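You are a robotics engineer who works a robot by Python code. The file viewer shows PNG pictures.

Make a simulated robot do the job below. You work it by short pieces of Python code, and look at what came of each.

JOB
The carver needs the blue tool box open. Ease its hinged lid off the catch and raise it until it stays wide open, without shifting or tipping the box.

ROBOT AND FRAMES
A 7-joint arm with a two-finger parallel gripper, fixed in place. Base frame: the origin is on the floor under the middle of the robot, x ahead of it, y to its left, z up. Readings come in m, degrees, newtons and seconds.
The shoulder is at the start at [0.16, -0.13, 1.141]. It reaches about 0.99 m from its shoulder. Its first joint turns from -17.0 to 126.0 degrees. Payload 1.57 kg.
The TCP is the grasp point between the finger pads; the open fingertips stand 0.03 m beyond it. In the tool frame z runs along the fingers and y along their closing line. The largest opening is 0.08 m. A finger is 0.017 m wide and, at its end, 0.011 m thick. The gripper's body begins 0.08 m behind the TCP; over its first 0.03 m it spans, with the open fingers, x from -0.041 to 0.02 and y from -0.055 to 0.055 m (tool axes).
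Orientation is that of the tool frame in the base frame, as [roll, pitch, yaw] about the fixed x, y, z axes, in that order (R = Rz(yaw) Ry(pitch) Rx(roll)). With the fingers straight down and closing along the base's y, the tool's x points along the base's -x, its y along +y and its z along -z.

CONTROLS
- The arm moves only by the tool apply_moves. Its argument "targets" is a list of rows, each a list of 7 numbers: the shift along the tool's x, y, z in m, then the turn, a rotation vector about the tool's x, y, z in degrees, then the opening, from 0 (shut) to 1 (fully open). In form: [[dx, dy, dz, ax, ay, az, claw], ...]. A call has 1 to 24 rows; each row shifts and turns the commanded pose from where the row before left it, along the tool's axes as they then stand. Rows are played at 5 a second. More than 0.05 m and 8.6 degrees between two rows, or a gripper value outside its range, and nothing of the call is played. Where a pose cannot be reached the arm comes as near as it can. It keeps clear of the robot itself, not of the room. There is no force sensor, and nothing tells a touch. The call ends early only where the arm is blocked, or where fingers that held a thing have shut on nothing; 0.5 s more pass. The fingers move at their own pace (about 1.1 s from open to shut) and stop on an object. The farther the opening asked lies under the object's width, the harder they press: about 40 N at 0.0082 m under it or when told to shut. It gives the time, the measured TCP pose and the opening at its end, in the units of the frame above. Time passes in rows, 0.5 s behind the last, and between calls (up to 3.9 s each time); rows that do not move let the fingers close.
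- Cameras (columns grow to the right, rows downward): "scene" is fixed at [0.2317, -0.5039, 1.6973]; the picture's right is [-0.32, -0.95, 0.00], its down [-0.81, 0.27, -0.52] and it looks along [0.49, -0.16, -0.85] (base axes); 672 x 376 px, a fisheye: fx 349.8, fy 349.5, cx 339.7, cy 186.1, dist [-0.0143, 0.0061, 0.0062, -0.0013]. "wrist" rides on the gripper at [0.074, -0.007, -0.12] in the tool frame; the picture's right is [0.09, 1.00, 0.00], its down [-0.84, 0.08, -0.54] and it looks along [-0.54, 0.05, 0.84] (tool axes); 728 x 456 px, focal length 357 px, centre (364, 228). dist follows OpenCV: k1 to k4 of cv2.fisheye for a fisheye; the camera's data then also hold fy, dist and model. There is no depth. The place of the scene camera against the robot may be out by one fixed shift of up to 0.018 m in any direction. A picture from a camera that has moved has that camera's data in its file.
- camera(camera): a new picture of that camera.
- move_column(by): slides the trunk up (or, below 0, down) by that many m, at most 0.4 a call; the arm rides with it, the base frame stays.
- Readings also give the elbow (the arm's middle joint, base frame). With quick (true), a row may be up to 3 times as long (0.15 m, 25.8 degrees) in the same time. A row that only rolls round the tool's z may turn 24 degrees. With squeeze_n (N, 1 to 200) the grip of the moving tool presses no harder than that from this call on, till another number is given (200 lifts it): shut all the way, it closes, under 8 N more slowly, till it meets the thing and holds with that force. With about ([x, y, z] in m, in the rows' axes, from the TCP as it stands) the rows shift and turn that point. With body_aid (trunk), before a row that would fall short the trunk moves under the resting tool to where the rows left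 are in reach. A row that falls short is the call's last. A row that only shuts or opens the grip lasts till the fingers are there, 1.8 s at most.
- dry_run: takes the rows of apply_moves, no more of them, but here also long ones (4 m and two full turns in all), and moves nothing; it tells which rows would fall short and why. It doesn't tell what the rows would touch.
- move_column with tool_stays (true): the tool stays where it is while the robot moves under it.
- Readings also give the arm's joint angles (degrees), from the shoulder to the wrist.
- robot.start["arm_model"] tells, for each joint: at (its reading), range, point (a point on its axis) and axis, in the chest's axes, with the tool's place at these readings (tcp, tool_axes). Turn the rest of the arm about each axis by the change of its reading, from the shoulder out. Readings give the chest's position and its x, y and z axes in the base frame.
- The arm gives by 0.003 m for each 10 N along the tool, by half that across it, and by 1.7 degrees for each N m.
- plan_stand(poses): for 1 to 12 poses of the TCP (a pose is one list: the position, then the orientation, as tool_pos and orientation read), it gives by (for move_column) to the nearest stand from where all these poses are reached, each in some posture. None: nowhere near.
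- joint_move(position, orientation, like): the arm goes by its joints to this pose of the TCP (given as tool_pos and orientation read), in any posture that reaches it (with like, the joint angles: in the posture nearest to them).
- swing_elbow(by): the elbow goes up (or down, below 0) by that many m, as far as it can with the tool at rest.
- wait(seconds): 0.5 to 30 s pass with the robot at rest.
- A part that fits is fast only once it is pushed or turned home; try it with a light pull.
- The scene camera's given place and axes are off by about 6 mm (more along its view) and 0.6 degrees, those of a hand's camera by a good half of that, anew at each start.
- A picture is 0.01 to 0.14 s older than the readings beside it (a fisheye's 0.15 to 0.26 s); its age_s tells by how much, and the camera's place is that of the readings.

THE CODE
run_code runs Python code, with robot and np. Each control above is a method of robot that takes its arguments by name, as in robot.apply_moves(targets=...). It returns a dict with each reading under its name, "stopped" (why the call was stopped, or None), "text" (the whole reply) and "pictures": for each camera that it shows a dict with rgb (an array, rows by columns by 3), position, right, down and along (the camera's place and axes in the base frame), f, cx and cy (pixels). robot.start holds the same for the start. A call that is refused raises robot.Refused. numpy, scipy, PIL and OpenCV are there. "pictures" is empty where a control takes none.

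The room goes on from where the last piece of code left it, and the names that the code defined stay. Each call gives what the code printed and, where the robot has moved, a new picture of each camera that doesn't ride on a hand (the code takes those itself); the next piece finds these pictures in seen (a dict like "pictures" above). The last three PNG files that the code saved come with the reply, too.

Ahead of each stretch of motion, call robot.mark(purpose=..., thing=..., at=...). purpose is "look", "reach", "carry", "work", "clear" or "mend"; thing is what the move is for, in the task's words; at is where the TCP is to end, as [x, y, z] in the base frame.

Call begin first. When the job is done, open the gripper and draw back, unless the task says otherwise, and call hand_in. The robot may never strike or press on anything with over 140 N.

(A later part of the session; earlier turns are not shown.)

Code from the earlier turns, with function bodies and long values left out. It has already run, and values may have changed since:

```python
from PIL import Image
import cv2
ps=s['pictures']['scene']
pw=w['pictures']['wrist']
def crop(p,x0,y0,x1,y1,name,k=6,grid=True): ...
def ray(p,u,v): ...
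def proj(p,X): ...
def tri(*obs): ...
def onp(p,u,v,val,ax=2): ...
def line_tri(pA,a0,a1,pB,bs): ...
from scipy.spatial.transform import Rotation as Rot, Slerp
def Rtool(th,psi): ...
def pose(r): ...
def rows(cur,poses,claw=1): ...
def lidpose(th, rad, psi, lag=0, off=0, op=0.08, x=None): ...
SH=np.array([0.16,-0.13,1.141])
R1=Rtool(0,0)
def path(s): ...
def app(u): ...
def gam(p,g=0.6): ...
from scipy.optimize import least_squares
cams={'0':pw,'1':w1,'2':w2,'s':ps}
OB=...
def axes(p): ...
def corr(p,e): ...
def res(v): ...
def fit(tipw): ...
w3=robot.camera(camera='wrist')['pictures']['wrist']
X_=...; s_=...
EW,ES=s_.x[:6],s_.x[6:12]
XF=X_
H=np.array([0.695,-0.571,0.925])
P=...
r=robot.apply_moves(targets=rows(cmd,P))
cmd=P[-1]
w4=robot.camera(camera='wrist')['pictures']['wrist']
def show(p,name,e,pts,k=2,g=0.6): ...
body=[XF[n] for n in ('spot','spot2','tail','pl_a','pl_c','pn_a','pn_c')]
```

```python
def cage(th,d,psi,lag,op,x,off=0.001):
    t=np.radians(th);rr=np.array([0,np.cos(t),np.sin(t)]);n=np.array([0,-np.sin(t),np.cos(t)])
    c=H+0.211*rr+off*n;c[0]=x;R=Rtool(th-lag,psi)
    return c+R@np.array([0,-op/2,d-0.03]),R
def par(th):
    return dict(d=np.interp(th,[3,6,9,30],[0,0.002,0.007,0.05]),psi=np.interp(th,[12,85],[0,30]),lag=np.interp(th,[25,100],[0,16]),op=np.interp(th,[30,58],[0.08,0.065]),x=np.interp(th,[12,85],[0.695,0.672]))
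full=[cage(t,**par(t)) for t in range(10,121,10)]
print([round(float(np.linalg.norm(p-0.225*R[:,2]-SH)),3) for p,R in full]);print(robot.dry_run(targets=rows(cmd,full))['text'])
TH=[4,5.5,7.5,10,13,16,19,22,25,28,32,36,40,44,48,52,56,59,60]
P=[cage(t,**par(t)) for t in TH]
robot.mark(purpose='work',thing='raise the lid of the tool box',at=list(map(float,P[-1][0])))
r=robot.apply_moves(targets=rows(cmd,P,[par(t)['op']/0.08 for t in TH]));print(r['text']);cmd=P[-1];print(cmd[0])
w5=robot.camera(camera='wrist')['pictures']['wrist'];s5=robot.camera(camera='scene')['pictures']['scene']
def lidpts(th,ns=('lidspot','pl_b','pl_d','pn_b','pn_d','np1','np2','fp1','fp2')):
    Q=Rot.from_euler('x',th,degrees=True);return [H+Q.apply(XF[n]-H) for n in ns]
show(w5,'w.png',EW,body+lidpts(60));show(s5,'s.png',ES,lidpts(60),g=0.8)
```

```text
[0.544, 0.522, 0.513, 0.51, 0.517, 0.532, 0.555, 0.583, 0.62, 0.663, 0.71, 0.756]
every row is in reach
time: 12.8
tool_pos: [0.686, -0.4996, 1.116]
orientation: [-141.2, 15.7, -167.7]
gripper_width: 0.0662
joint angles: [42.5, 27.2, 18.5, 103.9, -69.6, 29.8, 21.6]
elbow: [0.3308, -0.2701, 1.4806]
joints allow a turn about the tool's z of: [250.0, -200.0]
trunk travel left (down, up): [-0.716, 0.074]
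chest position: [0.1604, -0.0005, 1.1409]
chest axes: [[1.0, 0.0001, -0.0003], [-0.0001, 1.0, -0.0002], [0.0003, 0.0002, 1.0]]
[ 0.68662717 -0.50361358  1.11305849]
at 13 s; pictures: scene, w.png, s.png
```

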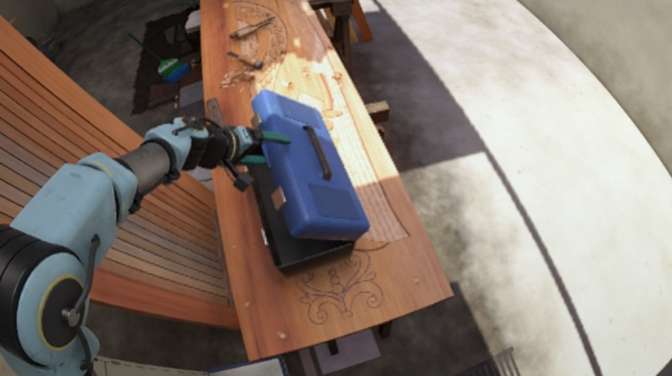

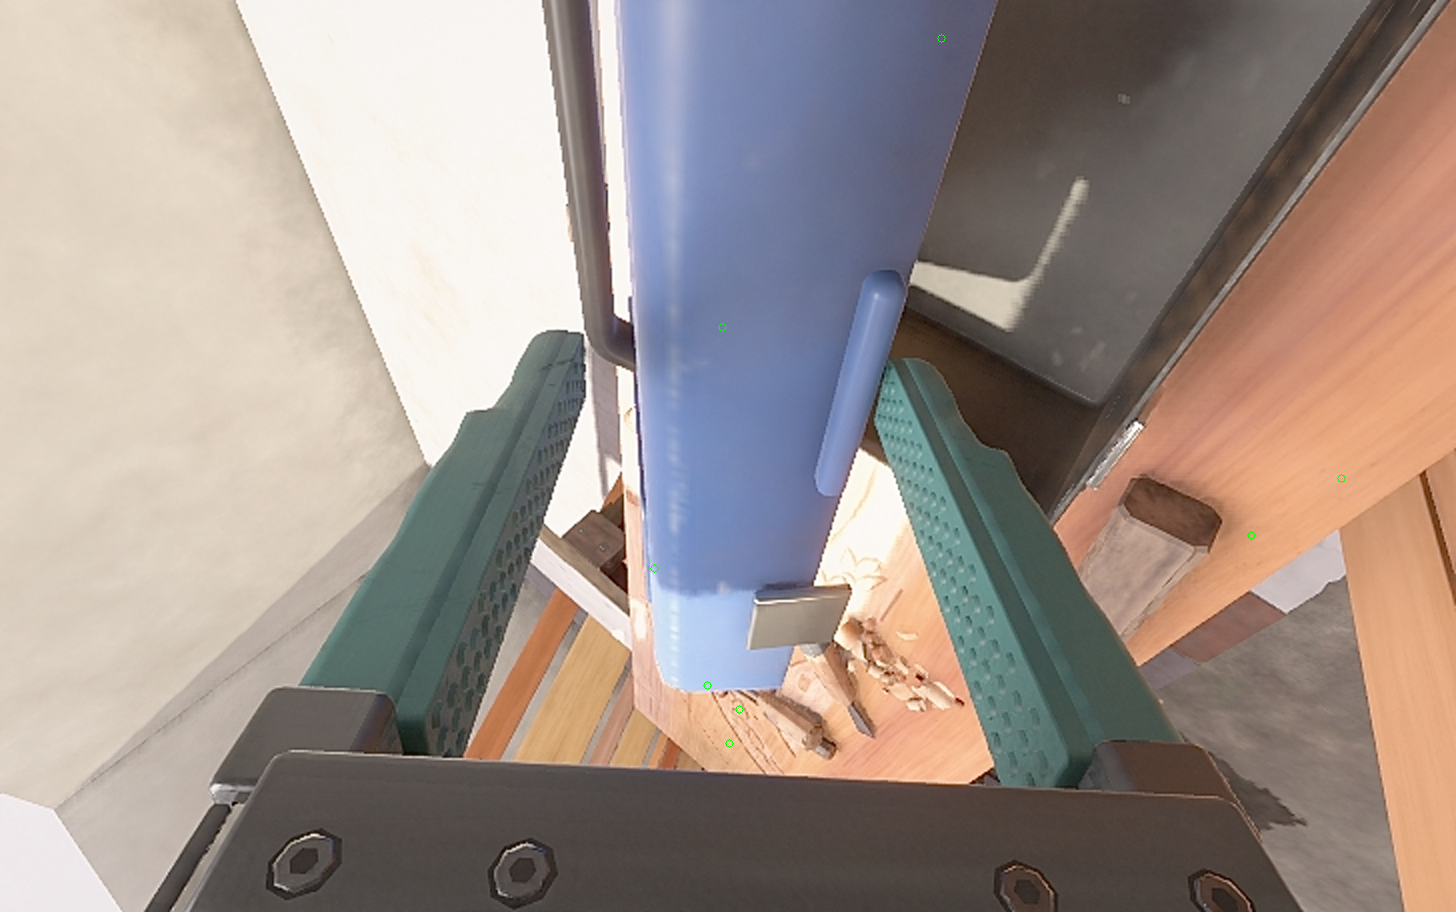

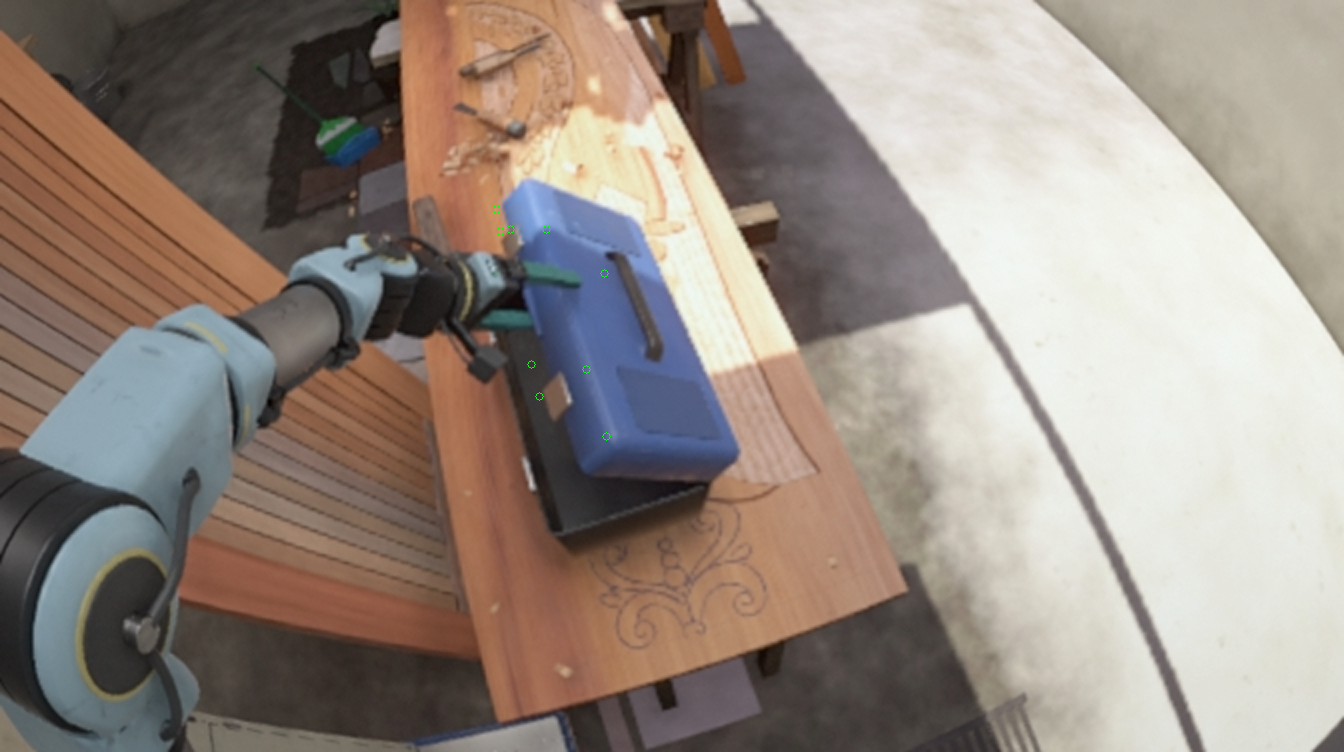

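```python
crop(gam(s5,0.6),230,80,385,290,'a.png',6)
crop(gam(w5,0.8),340,110,620,350,'b.png',5)
crop(gam(ps,0.6),200,200,355,300,'c.png',6)
```

```text
at 13 s; pictures: a.png, b.png, c.png
```

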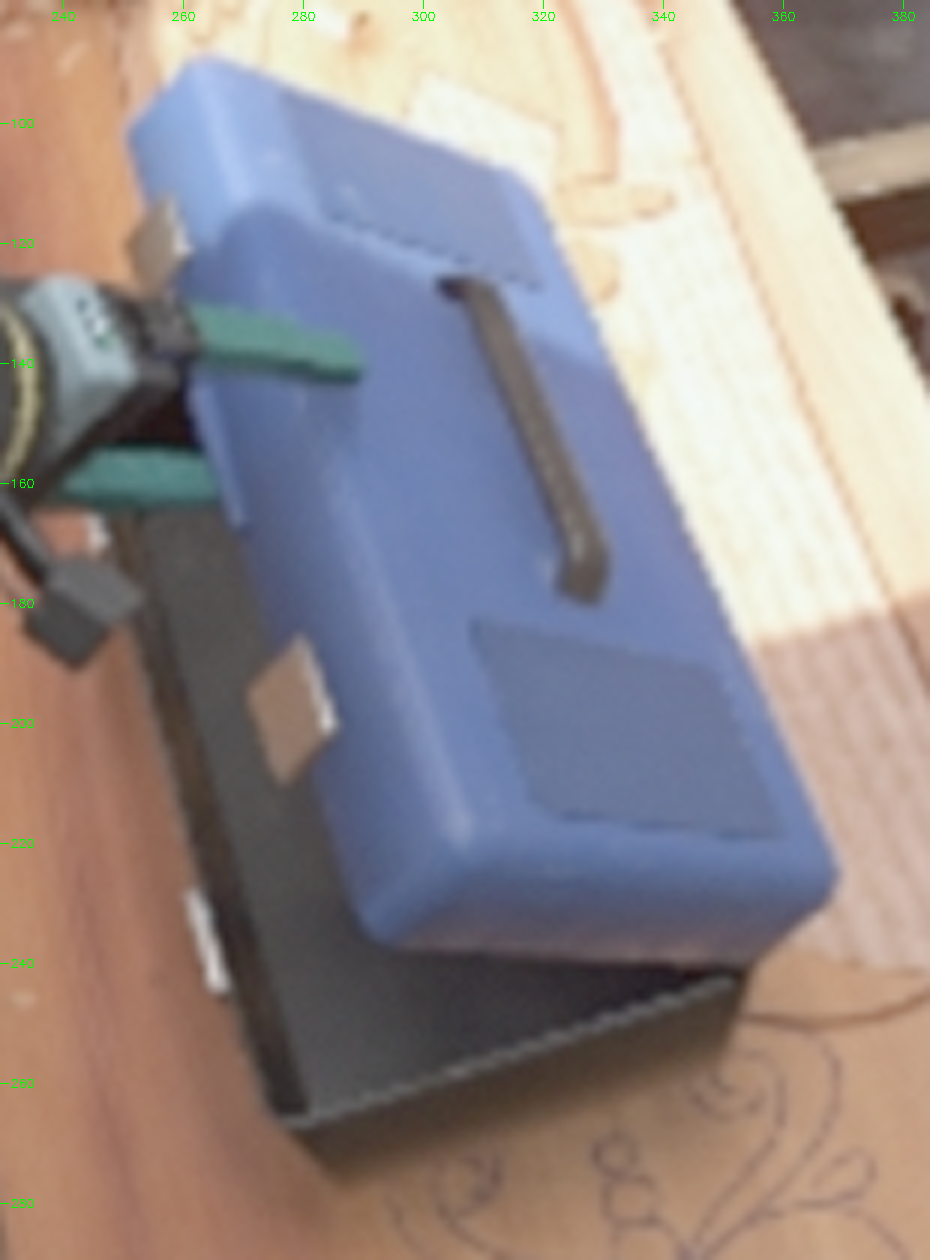

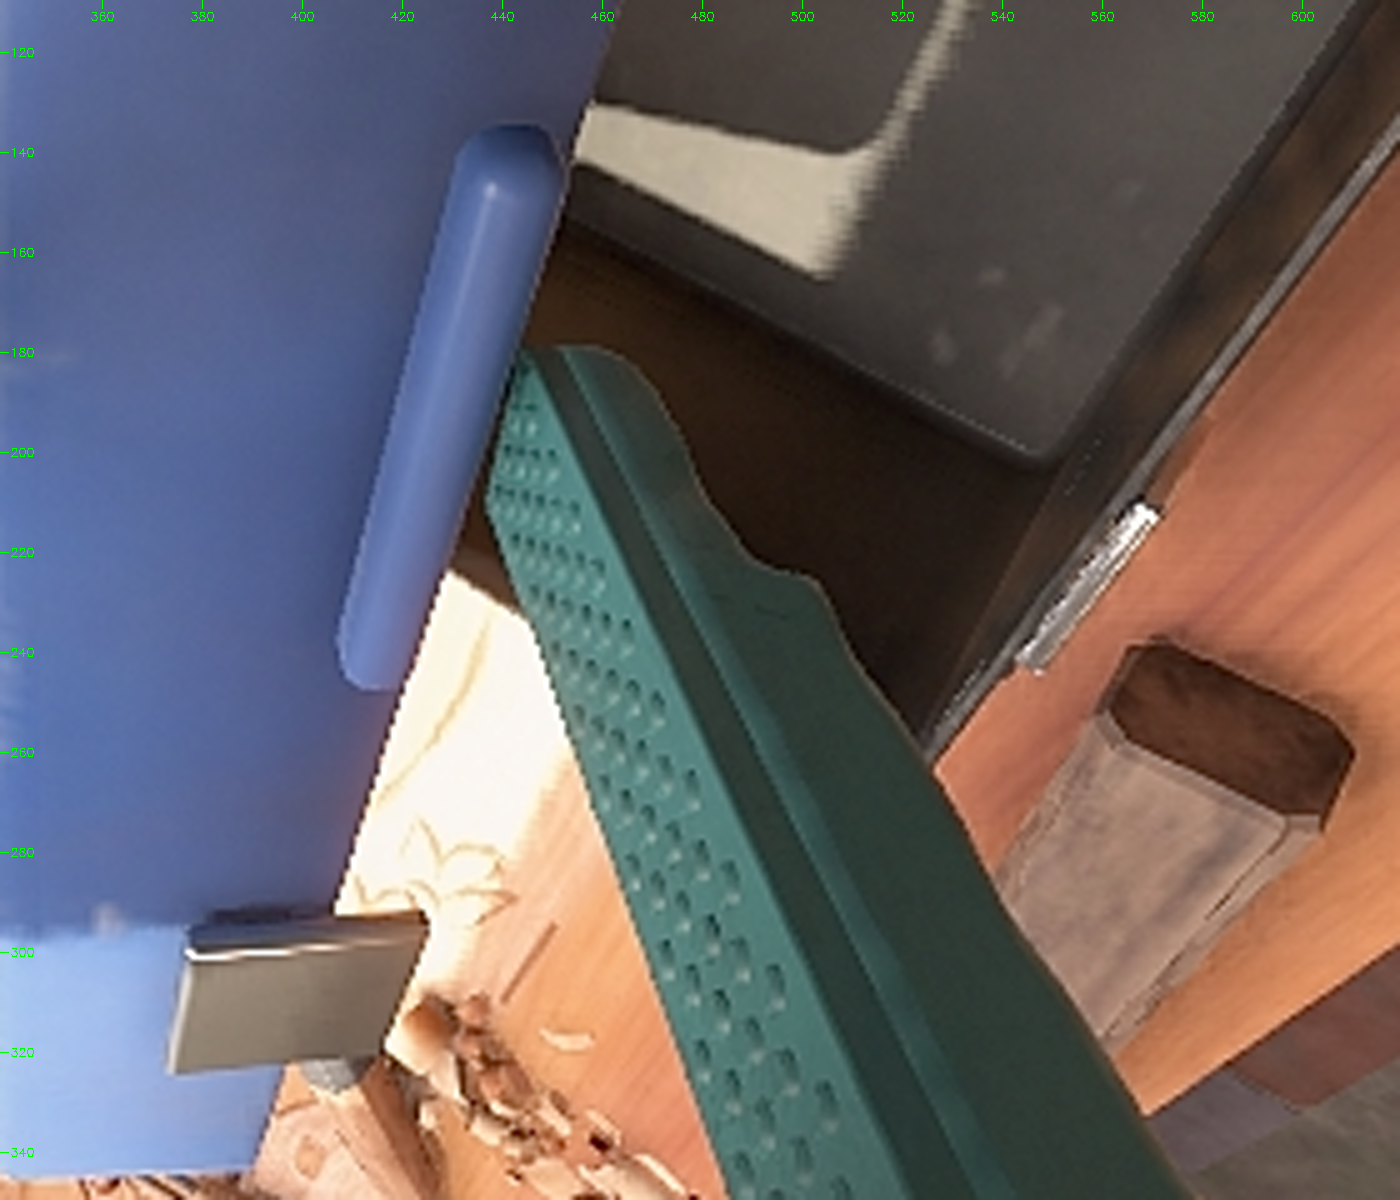

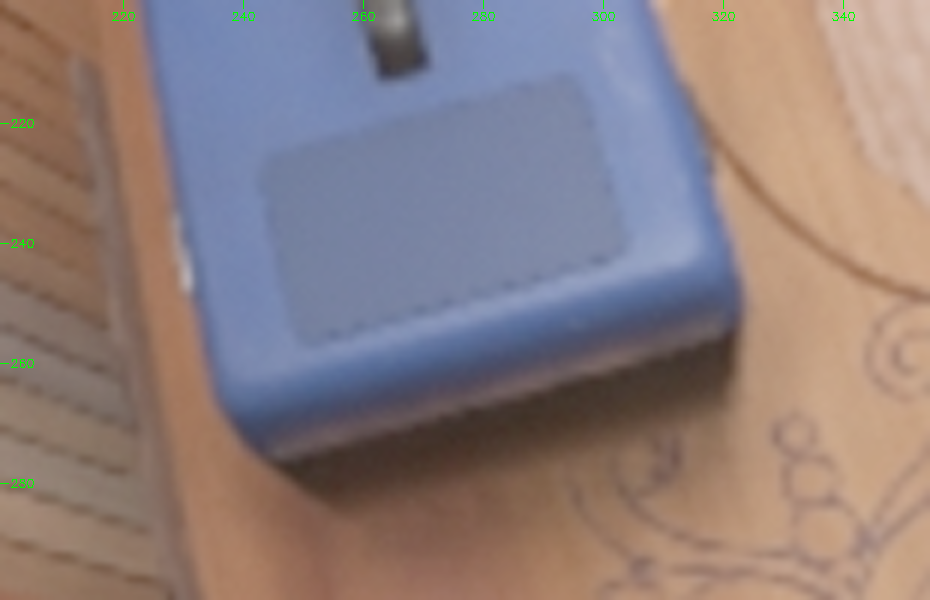

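```python
cs=corr(ps,ES)
XF['np3']=onp(cs,294,211,0.981);XF['np4']=onp(cs,304.5,241.5,0.981)
XF['bn0']=np.array([0.568,-0.359,0.924]);XF['bn1']=np.array([0.612,-0.359,0.924]);XF['bf0']=np.array([0.794,-0.359,0.924]);XF['bf1']=np.array([0.839,-0.359,0.924])
BC=np.array([0.703,-0.465,0.805])
LID={'lidspot','pl_b','pl_d','pn_b','pn_d','np1','np2','np3','np4','fp1','fp2','scr'}
def model(n,v,X=None,lid=None):
    X=XF[n] if X is None else X
    if (n in LID) if lid is None else lid: X=H+Rot.from_euler('x',v[3],degrees=True).apply(X-H)
    tilt=v[4] if len(v)>4 else 0; dz=v[5] if len(v)>5 else 0
    return BC+Rot.from_euler('xz',[tilt,v[2]],degrees=True).apply(X-BC)+[v[0],v[1],dz]
def fitbox(obs,v0):
    f=lambda v:np.concatenate([proj(c,model(n,v))[0]-uv for c,n,uv in obs])
    s=least_squares(f,v0,x_scale=[.01,.01,1,1,1,.01][:len(v0)]);print(s.x.round(4),'res',s.fun.round(1));return s.x
c5=corr(w5,EW)
obs=[(c5,'lidspot',(361,293)),(c5,'pl_b',(377.5,300.5)),(c5,'pl_d',(374,324)),(c5,'bf0',(569,211)),(c5,'bf1',(545,243)),
(cs,'pn_b',(284.5,201.5)),(cs,'pn_d',(279.5,185.5)),(cs,'np1',(307,182)),(cs,'np2',(320,215.5)),(cs,'np3',(348,191)),(cs,'np4',(361,220)),(cs,'fp2',(320.5,128.5)),(cs,'scr',(288,112.5)),(cs,'bn0',(266,245)),(cs,'bn1',(261.5,228)),(cs,'bf0',(246,171))]
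v5=fitbox(obs,[0,-0.07,0,55]);fitbox(obs,[0,-0.07,0,55,0,0])
print([onp(cs,*a,0.924) for a in [(280,266.7),(352,243),(275,264),(248,172)]])
print([onp(c5,*a,0.924) for a in [(525,260),(620,133),(718,0)]])
```

```text
[ 3.70000e-03 -7.42000e-02  2.35530e+00  4.35828e+01] res [-0.1 -0.3  0.2 -1.6 -0.5 -1.9  0.6  1.1  0.   1.4  0.7 -0.2  0.6  0.7
  0.5  0.7 -0.5 -0.5 -1.5 -1.3 -0.7 -1.  -1.  -0.1 -1.2 -0.  -0.1 -0.3
 -0.2  0.9 -0.4 -0.3]
[ 2.40000e-03 -7.62000e-02  2.29500e+00  4.36183e+01 -5.64000e-01
  1.50000e-03] res [-0.3  0.7  0.1 -0.6 -0.6 -0.9  0.3 -0.1 -0.4  0.4  0.3  0.2  0.2  1.
  0.2  0.9 -0.8 -0.1 -1.3 -1.3 -0.4 -0.9 -0.8 -0.4 -1.4 -0.1  0.2  0.1
  0.1  1.2 -0.1 -0.1]
[array([ 0.5041, -0.4583,  0.924 ]), array([ 0.5108, -0.6359,  0.924 ]), array([ 0.5138, -0.4486,  0.924 ]), array([ 0.787 , -0.4354,  0.924 ])]
[array([ 0.8701, -0.4324,  0.924 ]), array([ 0.7181, -0.4375,  0.924 ]), array([ 0.6401, -0.4406,  0.924 ])]
at 13 s; pictures: none, as the robot has not moved
```

```python
def lidframe(v,th):
    O=model(None,v,X=H,lid=False);return O,Rot.from_euler('xz',[th,v[2]],degrees=True).as_matrix()
O,Q=lidframe(v5,v5[3]);print(O)
pm,Rm=pose(r)
for nm,(p,R) in (('meas',(pm,Rm)),('cmd',cmd)):
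    for sx in (0.008,-0.008):
        print(nm,(Q.T@(p+R@[sx,0.033,0.03]-O)).round(4),(Q.T@(p+R@[sx,-0.033,0.03]-O)).round(4))
    print((Q.T@R).round(3))
# rim line in lid frame from the picture, at wall radius 0.2095
for uv in ((462,110),(444,170),(420,248),(407,291)):
    o,d=ray(c5,*uv);o=Q.T@(o-O);d=Q.T@d;print((o+d*(0.2095-o[1])/d[1]).round(4))
crop(gam(w4,0.6),410,150,500,240,'a.png',11)
crop(gam(w5,0.6),400,150,490,240,'b.png',11)
```

```text
[ 0.70304424 -0.64548766  0.925     ]
meas [-8.100e-03  2.125e-01 -1.000e-04] [-0.0102  0.2019  0.065 ]
meas [0.0071 0.2174 0.0012] [0.005  0.2068 0.0663]
[[-0.948  0.032  0.316]
 [-0.307  0.161 -0.938]
 [-0.081 -0.986 -0.143]]
cmd [-0.0077  0.2073  0.0007] [-0.0098  0.1971  0.0659]
cmd [0.0075 0.2122 0.002 ] [0.0054 0.202  0.0671]
[[-0.949  0.033  0.314]
 [-0.305  0.155 -0.94 ]
 [-0.079 -0.987 -0.137]]
[-0.0373  0.2095  0.0005]
[-0.0074  0.2095  0.0004]
[0.0516 0.2095 0.0006]
[0.1018 0.2095 0.0007]
at 13 s; pictures: a.png, b.png
```

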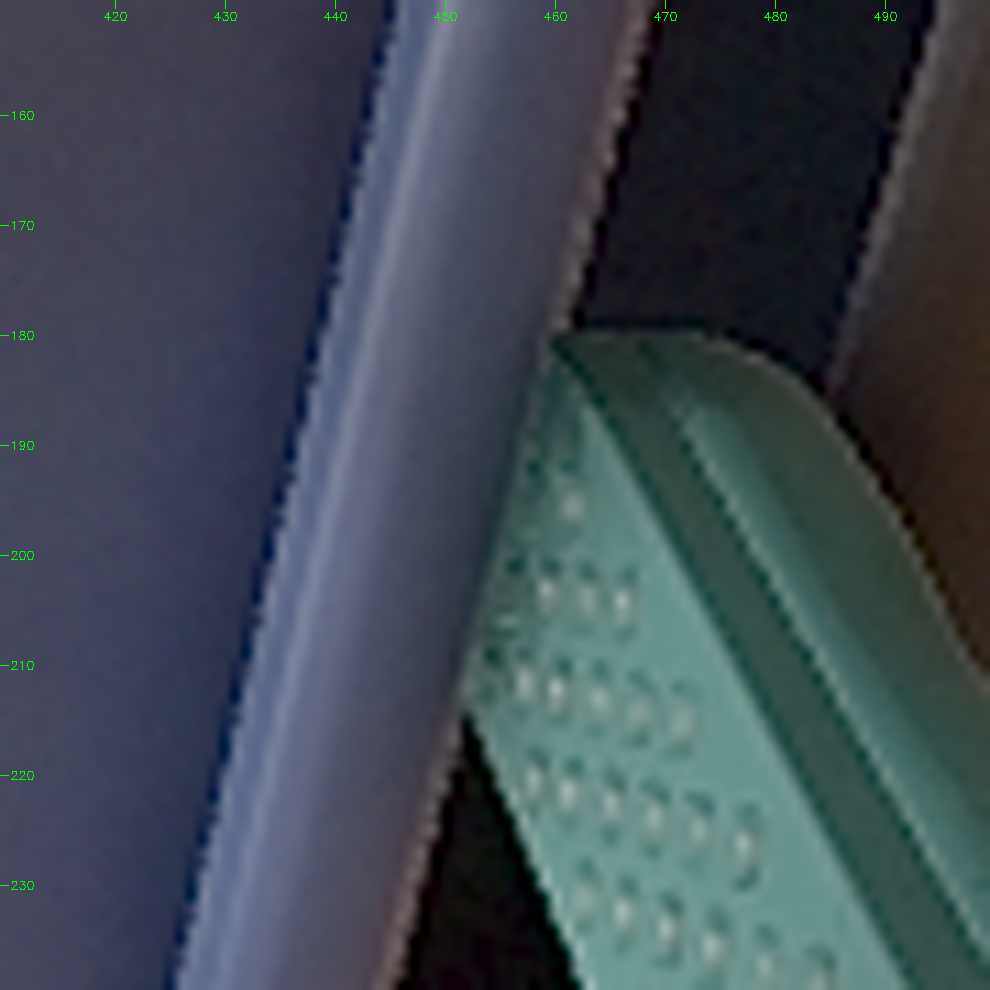

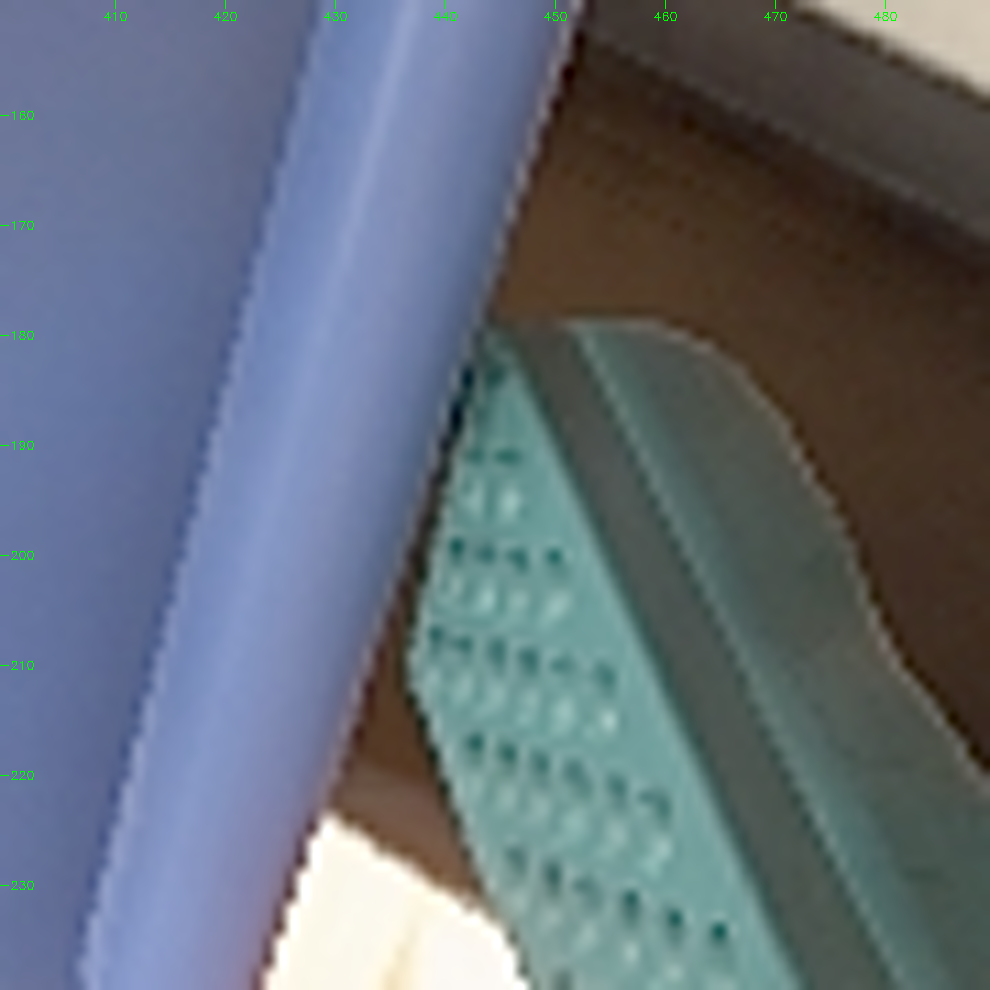

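```python
pc_,Rc_=cmd
Rl=Q.T@Rc_                       # tool axes in lid frame
piv_t=np.array([0.008,0,0.024])  # pivot on the lower pad (y added by opening)
piv_l=Q.T@(pc_+Rc_@(piv_t+[0,0.0325,0])-O);print(piv_l)
def follow(v,th,dlead,op,dr=0,adv=0,dpsi=0,dn=0):
    O,Q=lidframe(v,th)
    R=Q@Rot.from_euler('x',dlead,degrees=True).as_matrix()@Rl@Rot.from_euler('y',-dpsi,degrees=True).as_matrix()
    return O+Q@(piv_l+[0,dr,dn])-R@(piv_t+[0,op/2,-adv]),R
S=np.linspace(0,1,11)[1:]
P=[follow(v5,v5[3]+(60-v5[3])*s,16*s,0.065+0.015*min(1,s*2),dr=0.0025*min(1,s*5)) for s in S]
robot.mark(purpose='mend',thing='raise the lid about the shifted hinge',at=list(map(float,P[-1][0])))
r=robot.apply_moves(targets=rows(cmd,P,[min(1,(0.065+0.015*min(1,s*2))/0.08) for s in S]));print(r['text']);cmd=P[-1];print(cmd[0])
def look(v,th):
    w=robot.camera(camera='wrist')['pictures']['wrist'];s=robot.camera(camera='scene')['pictures']['scene']
    vv=[*v[:3],th];pts=[model(n,vv) for n in sorted(LID)+['bn0','bn1','bf0','bf1']]
    show(w,'w.png',EW,pts,g=0.8);show(s,'s.png',ES,pts,g=0.8);return w,s
w6,s6=look(v5,60)
```

```text
[-0.00957549  0.21286965  0.00201775]
time: 15.1
tool_pos: [0.6888, -0.5781, 1.1411]
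orientation: [-175.0, 18.5, -178.0]
gripper_width: 0.08
joint angles: [67.3, 44.1, 44.2, 71.5, -25.9, 57.1, -27.2]
elbow: [0.3021, -0.3969, 1.4104]
joints allow a turn about the tool's z of: [230.0, -160.0]
trunk travel left (down, up): [-0.716, 0.074]
chest position: [0.1607, -0.0004, 1.1393]
chest axes: [[1.0, 0.0001, -0.0005], [-0.0001, 1.0, 0.0005], [0.0005, -0.0005, 1.0]]
[ 0.68942703 -0.57763978  1.14125872]
at 15 s; pictures: scene, w.png, s.png
```

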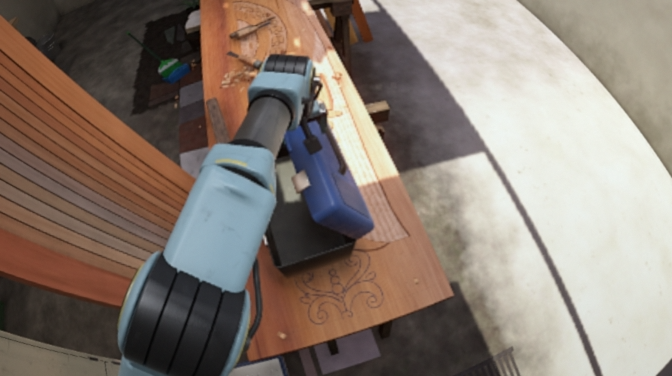

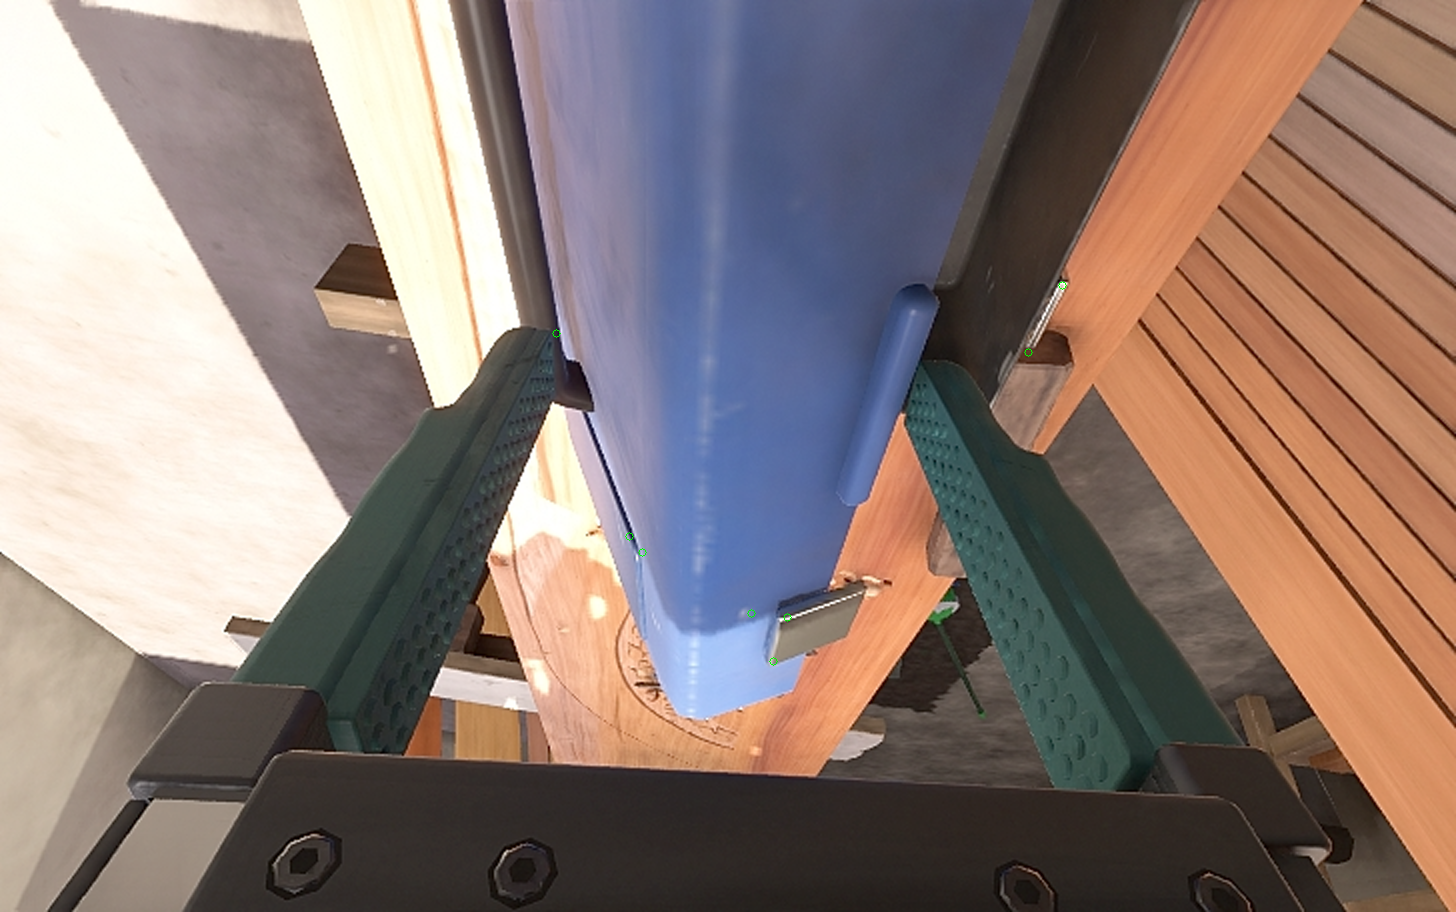

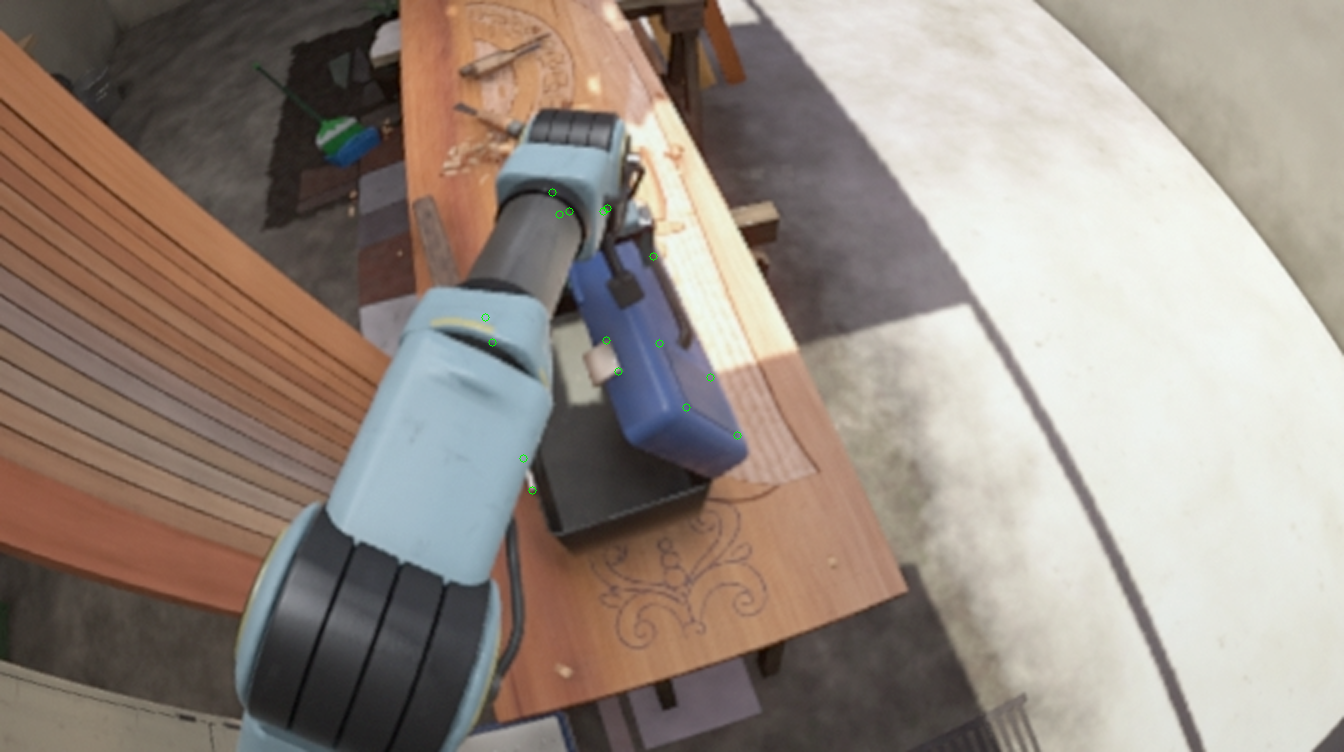

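```python
P=[follow(v5,60,16,0.08,dr=0.0025,adv=a) for a in (0.002,0.005,0.008)]
robot.mark(purpose='mend',thing='get the finger under the rim of the lid',at=list(map(float,P[-1][0])))
r=robot.apply_moves(targets=rows(cmd,P));print(r['text']);cmd=P[-1];print(cmd[0])
w7,s7=look(v5,60)
```

```text
time: 16.0
tool_pos: [0.6927, -0.5785, 1.1333]
orientation: [-174.9, 18.5, -178.0]
gripper_width: 0.08
joint angles: [66.8, 44.8, 43.8, 71.4, -26.2, 56.4, -27.0]
elbow: [0.3067, -0.3977, 1.4107]
joints allow a turn about the tool's z of: [230.0, -160.0]
trunk travel left (down, up): [-0.716, 0.074]
chest position: [0.1606, -0.0004, 1.1393]
chest axes: [[1.0, 0.0, -0.0005], [0.0, 1.0, 0.0004], [0.0005, -0.0004, 1.0]]
[ 0.69196552 -0.57828923  1.1337    ]
at 16 s; pictures: scene, w.png, s.png
```

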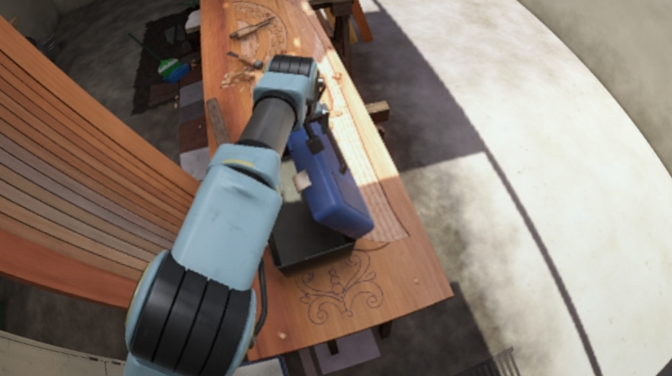

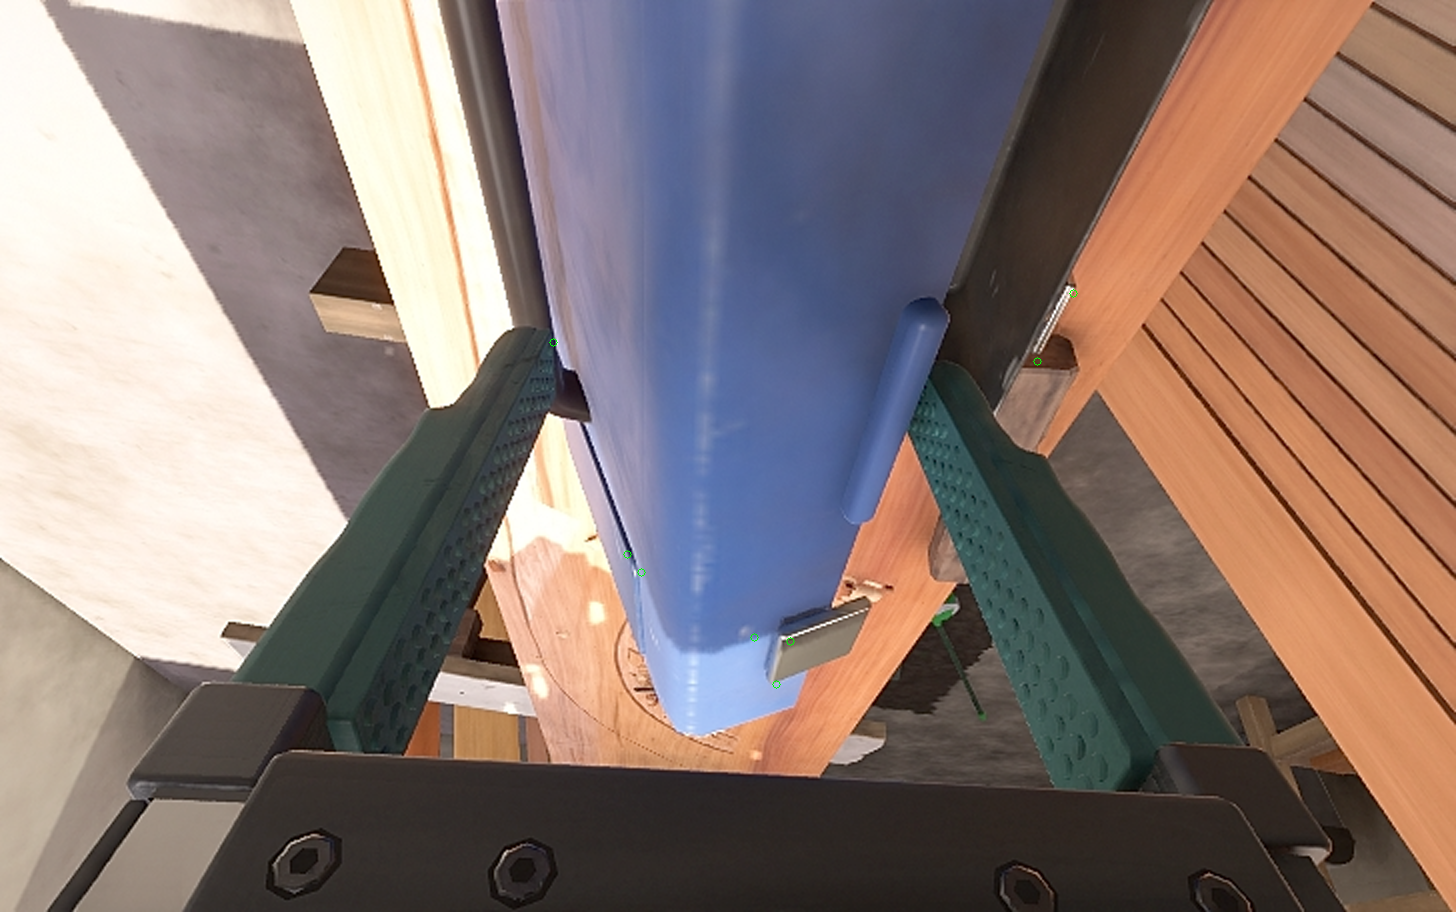

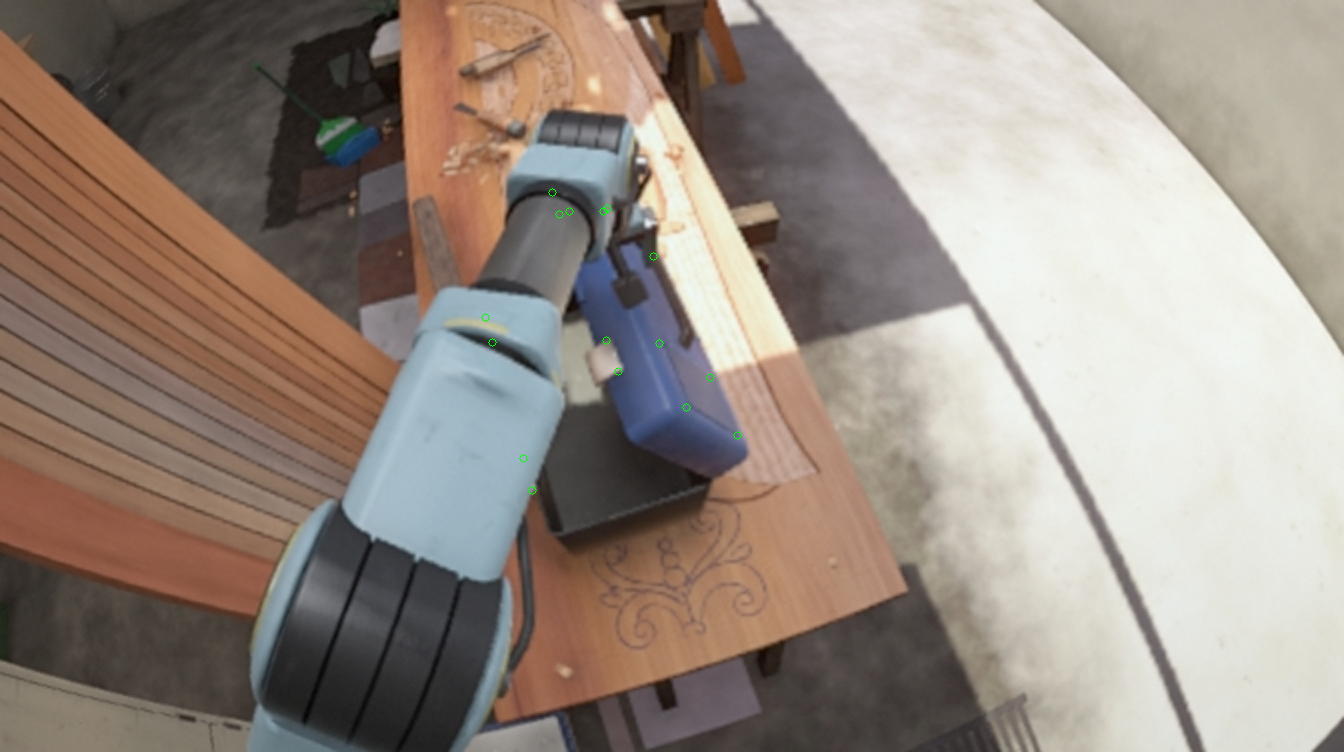

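```python
def par2(th):
    return dict(dlead=np.interp(th,[60,84,115],[16,-9,-30]),op=np.interp(th,[60,78],[0.08,0.068]),dr=0.0025,adv=np.interp(th,[60,84,100],[0.008,0.04,0.05]),dpsi=np.interp(th,[60,100],[0,13]))
full=[follow(v5,t,**par2(t)) for t in range(65,121,5)]
print([round(float(np.linalg.norm(p-0.225*R[:,2]-SH)),3) for p,R in full]);print(robot.dry_run(targets=rows(cmd,full))['text'])
TH=[61.5,64,67,70,73,76,79,82,84]
P=[follow(v5,t,**par2(t)) for t in TH]
robot.mark(purpose='work',thing='raise the lid of the tool box',at=list(map(float,P[-1][0])))
r=robot.apply_moves(targets=rows(cmd,P,[par2(t)['op']/0.08 for t in TH]));print(r['text']);cmd=P[-1];print(cmd[0])
w8,s8=look(v5,84)
```

```text
[0.67, 0.678, 0.687, 0.696, 0.708, 0.723, 0.738, 0.753, 0.77, 0.788, 0.804, 0.828]
would fall short: row 9, 10, 11, 12 (row 9: the arm is stretched; short by 0.006 m and 1.0 degrees; no clear posture reaches the last pose from here; with body_aid the robot looks for a place from which the rows are in reach)
time: 18.2
tool_pos: [0.7072, -0.6598, 1.1322]
orientation: [-173.6, 26.2, -176.8]
gripper_width: 0.0681
joint angles: [68.2, 53.6, 45.3, 57.0, -24.7, 56.1, -36.7]
elbow: [0.311, -0.4362, 1.3566]
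joints allow a turn about the tool's z of: [240.0, -150.0]
trunk travel left (down, up): [-0.716, 0.074]
chest position: [0.1606, -0.0006, 1.1394]
chest axes: [[1.0, 0.0, -0.0004], [0.0, 1.0, 0.0006], [0.0004, -0.0006, 1.0]]
[ 0.7071832  -0.66022488  1.13225506]
at 18 s; pictures: scene, w.png, s.png
```

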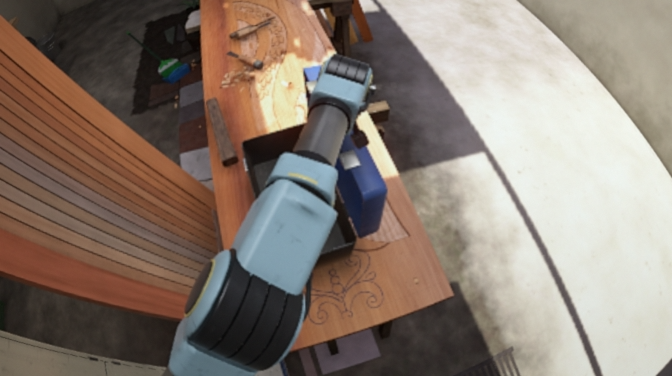

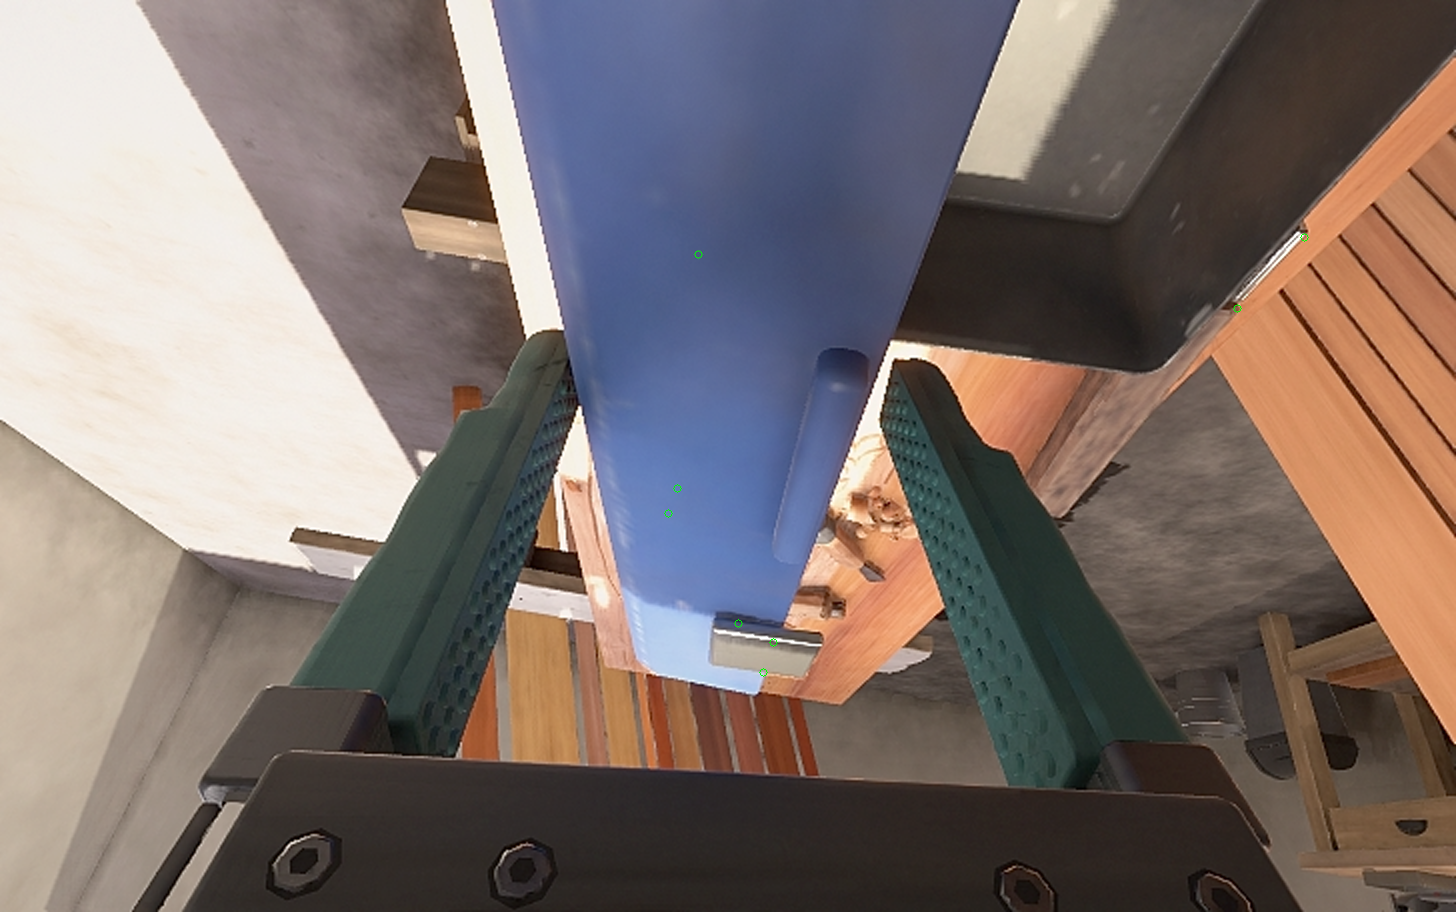

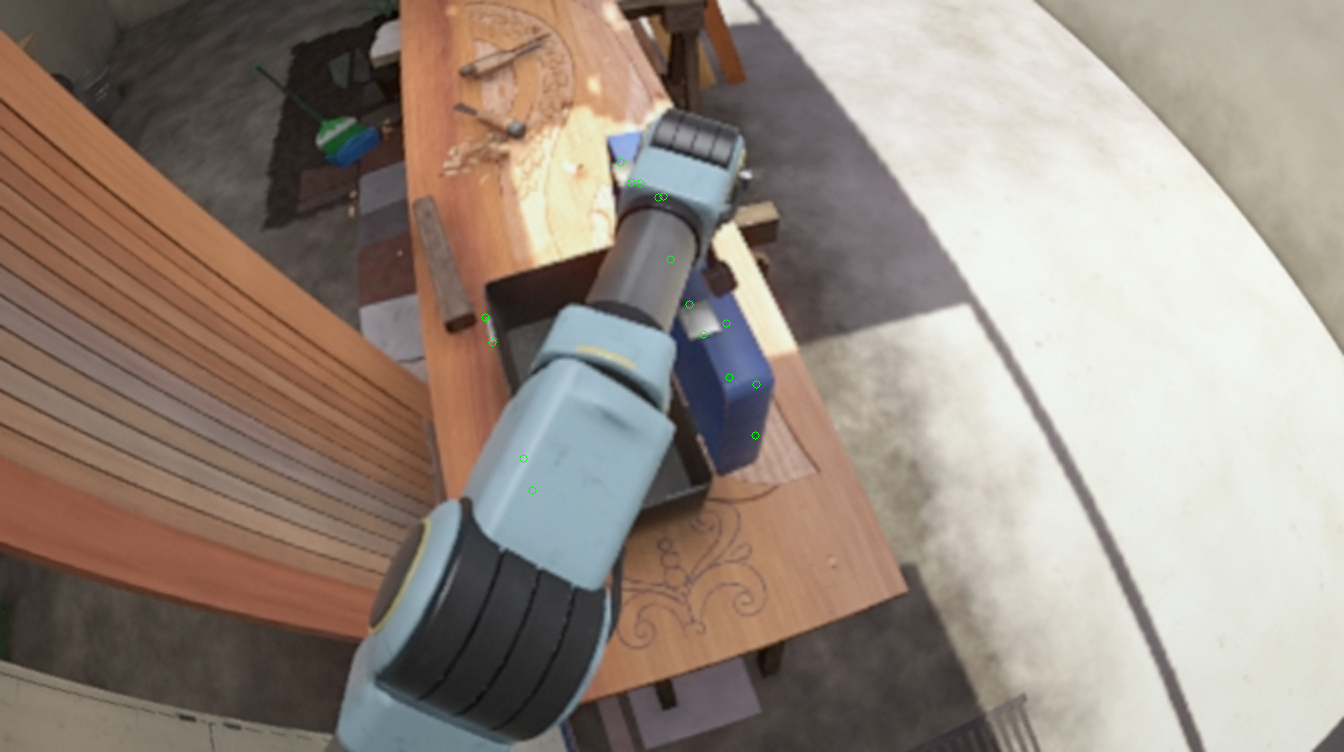

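```python
c8=corr(w8,EW)
v8=fitbox([(c8,'lidspot',(340.5,303)),(c8,'pl_b',(356,313.5)),(c8,'pl_d',(355,332)),(c8,'bf0',(652,117)),(c8,'bf1',(618.5,152.5)),(cs,'bf0',(246,171)),(cs,'bn0',(266,245))],[*v5[:3],88])
th8=v8[3]
O,Q=lidframe(v5,th8);p,R=cmd
Rl8=Q.T@R;tip8=Q.T@(p+R@[0,-0.034,0.03]-O);print(tip8,Rl8.round(3))
lag8=np.degrees(np.arctan2(-Rl8[1,1],-Rl8[2,1]));print('lag',lag8)
CC=np.array([0,0.193,0.039])
# pivot = corner centre in line with the finger
s_=(CC[1]-tip8[1])/Rl8[1,2];CC[0]=tip8[0]+s_*Rl8[0,2]
cc_t=Rl8.T@(CC-tip8);print(CC,cc_t)
def lower(th):
    dl=np.interp(th,[th8,97,105,120],[0,12,20,33]);dpsi=np.interp(th,[th8,105],[0,8]);dx=np.interp(th,[th8,105,120],[0,-0.04,-0.05]);op=np.interp(th,[th8,94],[0.068,0.08]);adv=np.interp(th,[th8,97],[0,0.003])
    O,Q=lidframe(v5,th)
    R=Q@Rot.from_euler('x',-dl,degrees=True).as_matrix()@Rl8@Rot.from_euler('y',-dpsi,degrees=True).as_matrix()
    return (O+Q@(CC+[dx,0,0])-R@(cc_t+[0,-op/2,0.03-adv]),R),op
for th in (th8,92,97,105,110,115,120):
    (p,R),op=lower(th);O,Q=lidframe(v5,th);f=lambda a:(Q.T@(p+R@a-O)).round(3)
    print(round(th),round(float(np.linalg.norm(p-0.225*R[:,2]-SH)),3),'cam',f([0.074,-0.007,-0.12]),'body',f([0.02,0.055,-0.08]),f([0.02,0,-0.08]),'in',f([0,op/2,0.03]),'out',f([0,-op/2,0.03]))
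print(robot.dry_run(targets=rows(cmd,[lower(t)[0] for t in (92,97,105,110,115,120)]))['text'])
```

```text
[ 2.40000e-03 -7.50000e-02  2.37380e+00  8.87587e+01] res [-0.7  0.3  0.2  0.8  0.7 -1.9 -0.   0.1  0.   0.3 -0.1  0.   0.3  0.1]
[0.01560861 0.18293547 0.05594038] [[-0.898  0.033  0.44 ]
 [-0.441 -0.084 -0.894]
 [ 0.008 -0.996  0.09 ]]
lag 4.8315883647560955
[0.01065798 0.193      0.039     ] [-0.00012513  0.01586247 -0.01269435]
89 0.705 cam [-0.116  0.282  0.016] body [-0.048  0.265 -0.042] [-0.05   0.27   0.012] in [ 0.018  0.177 -0.012] out [0.016 0.183 0.056]
92 0.696 cam [-0.126  0.275  0.006] body [-0.057  0.255 -0.051] [-0.059  0.264  0.003] in [ 0.011  0.171 -0.017] out [0.008 0.183 0.057]
97 0.686 cam [-0.141  0.262 -0.004] body [-0.072  0.238 -0.059] [-0.074  0.254 -0.007] in [ 0.     0.161 -0.018] out [-0.002  0.185  0.058]
105 0.684 cam [-0.165  0.247 -0.01 ] body [-0.096  0.219 -0.063] [-0.098  0.243 -0.013] in [-0.019  0.154 -0.013] out [-0.021  0.188  0.059]
110 0.695 cam [-0.169  0.243 -0.014] body [-0.1    0.212 -0.065] [-0.101  0.238 -0.017] in [-0.022  0.15  -0.01 ] out [-0.025  0.189  0.059]
115 0.706 cam [-0.172  0.239 -0.017] body [-0.103  0.204 -0.066] [-0.105  0.234 -0.02 ] in [-0.025  0.147 -0.007] out [-0.028  0.191  0.06 ]
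120 0.716 cam [-0.175  0.235 -0.021] body [-0.106  0.196 -0.066] [-0.108  0.23  -0.023] in [-0.029  0.144 -0.003] out [-0.031  0.193  0.06 ]
every row is in reach
at 18 s; pictures: scene
```

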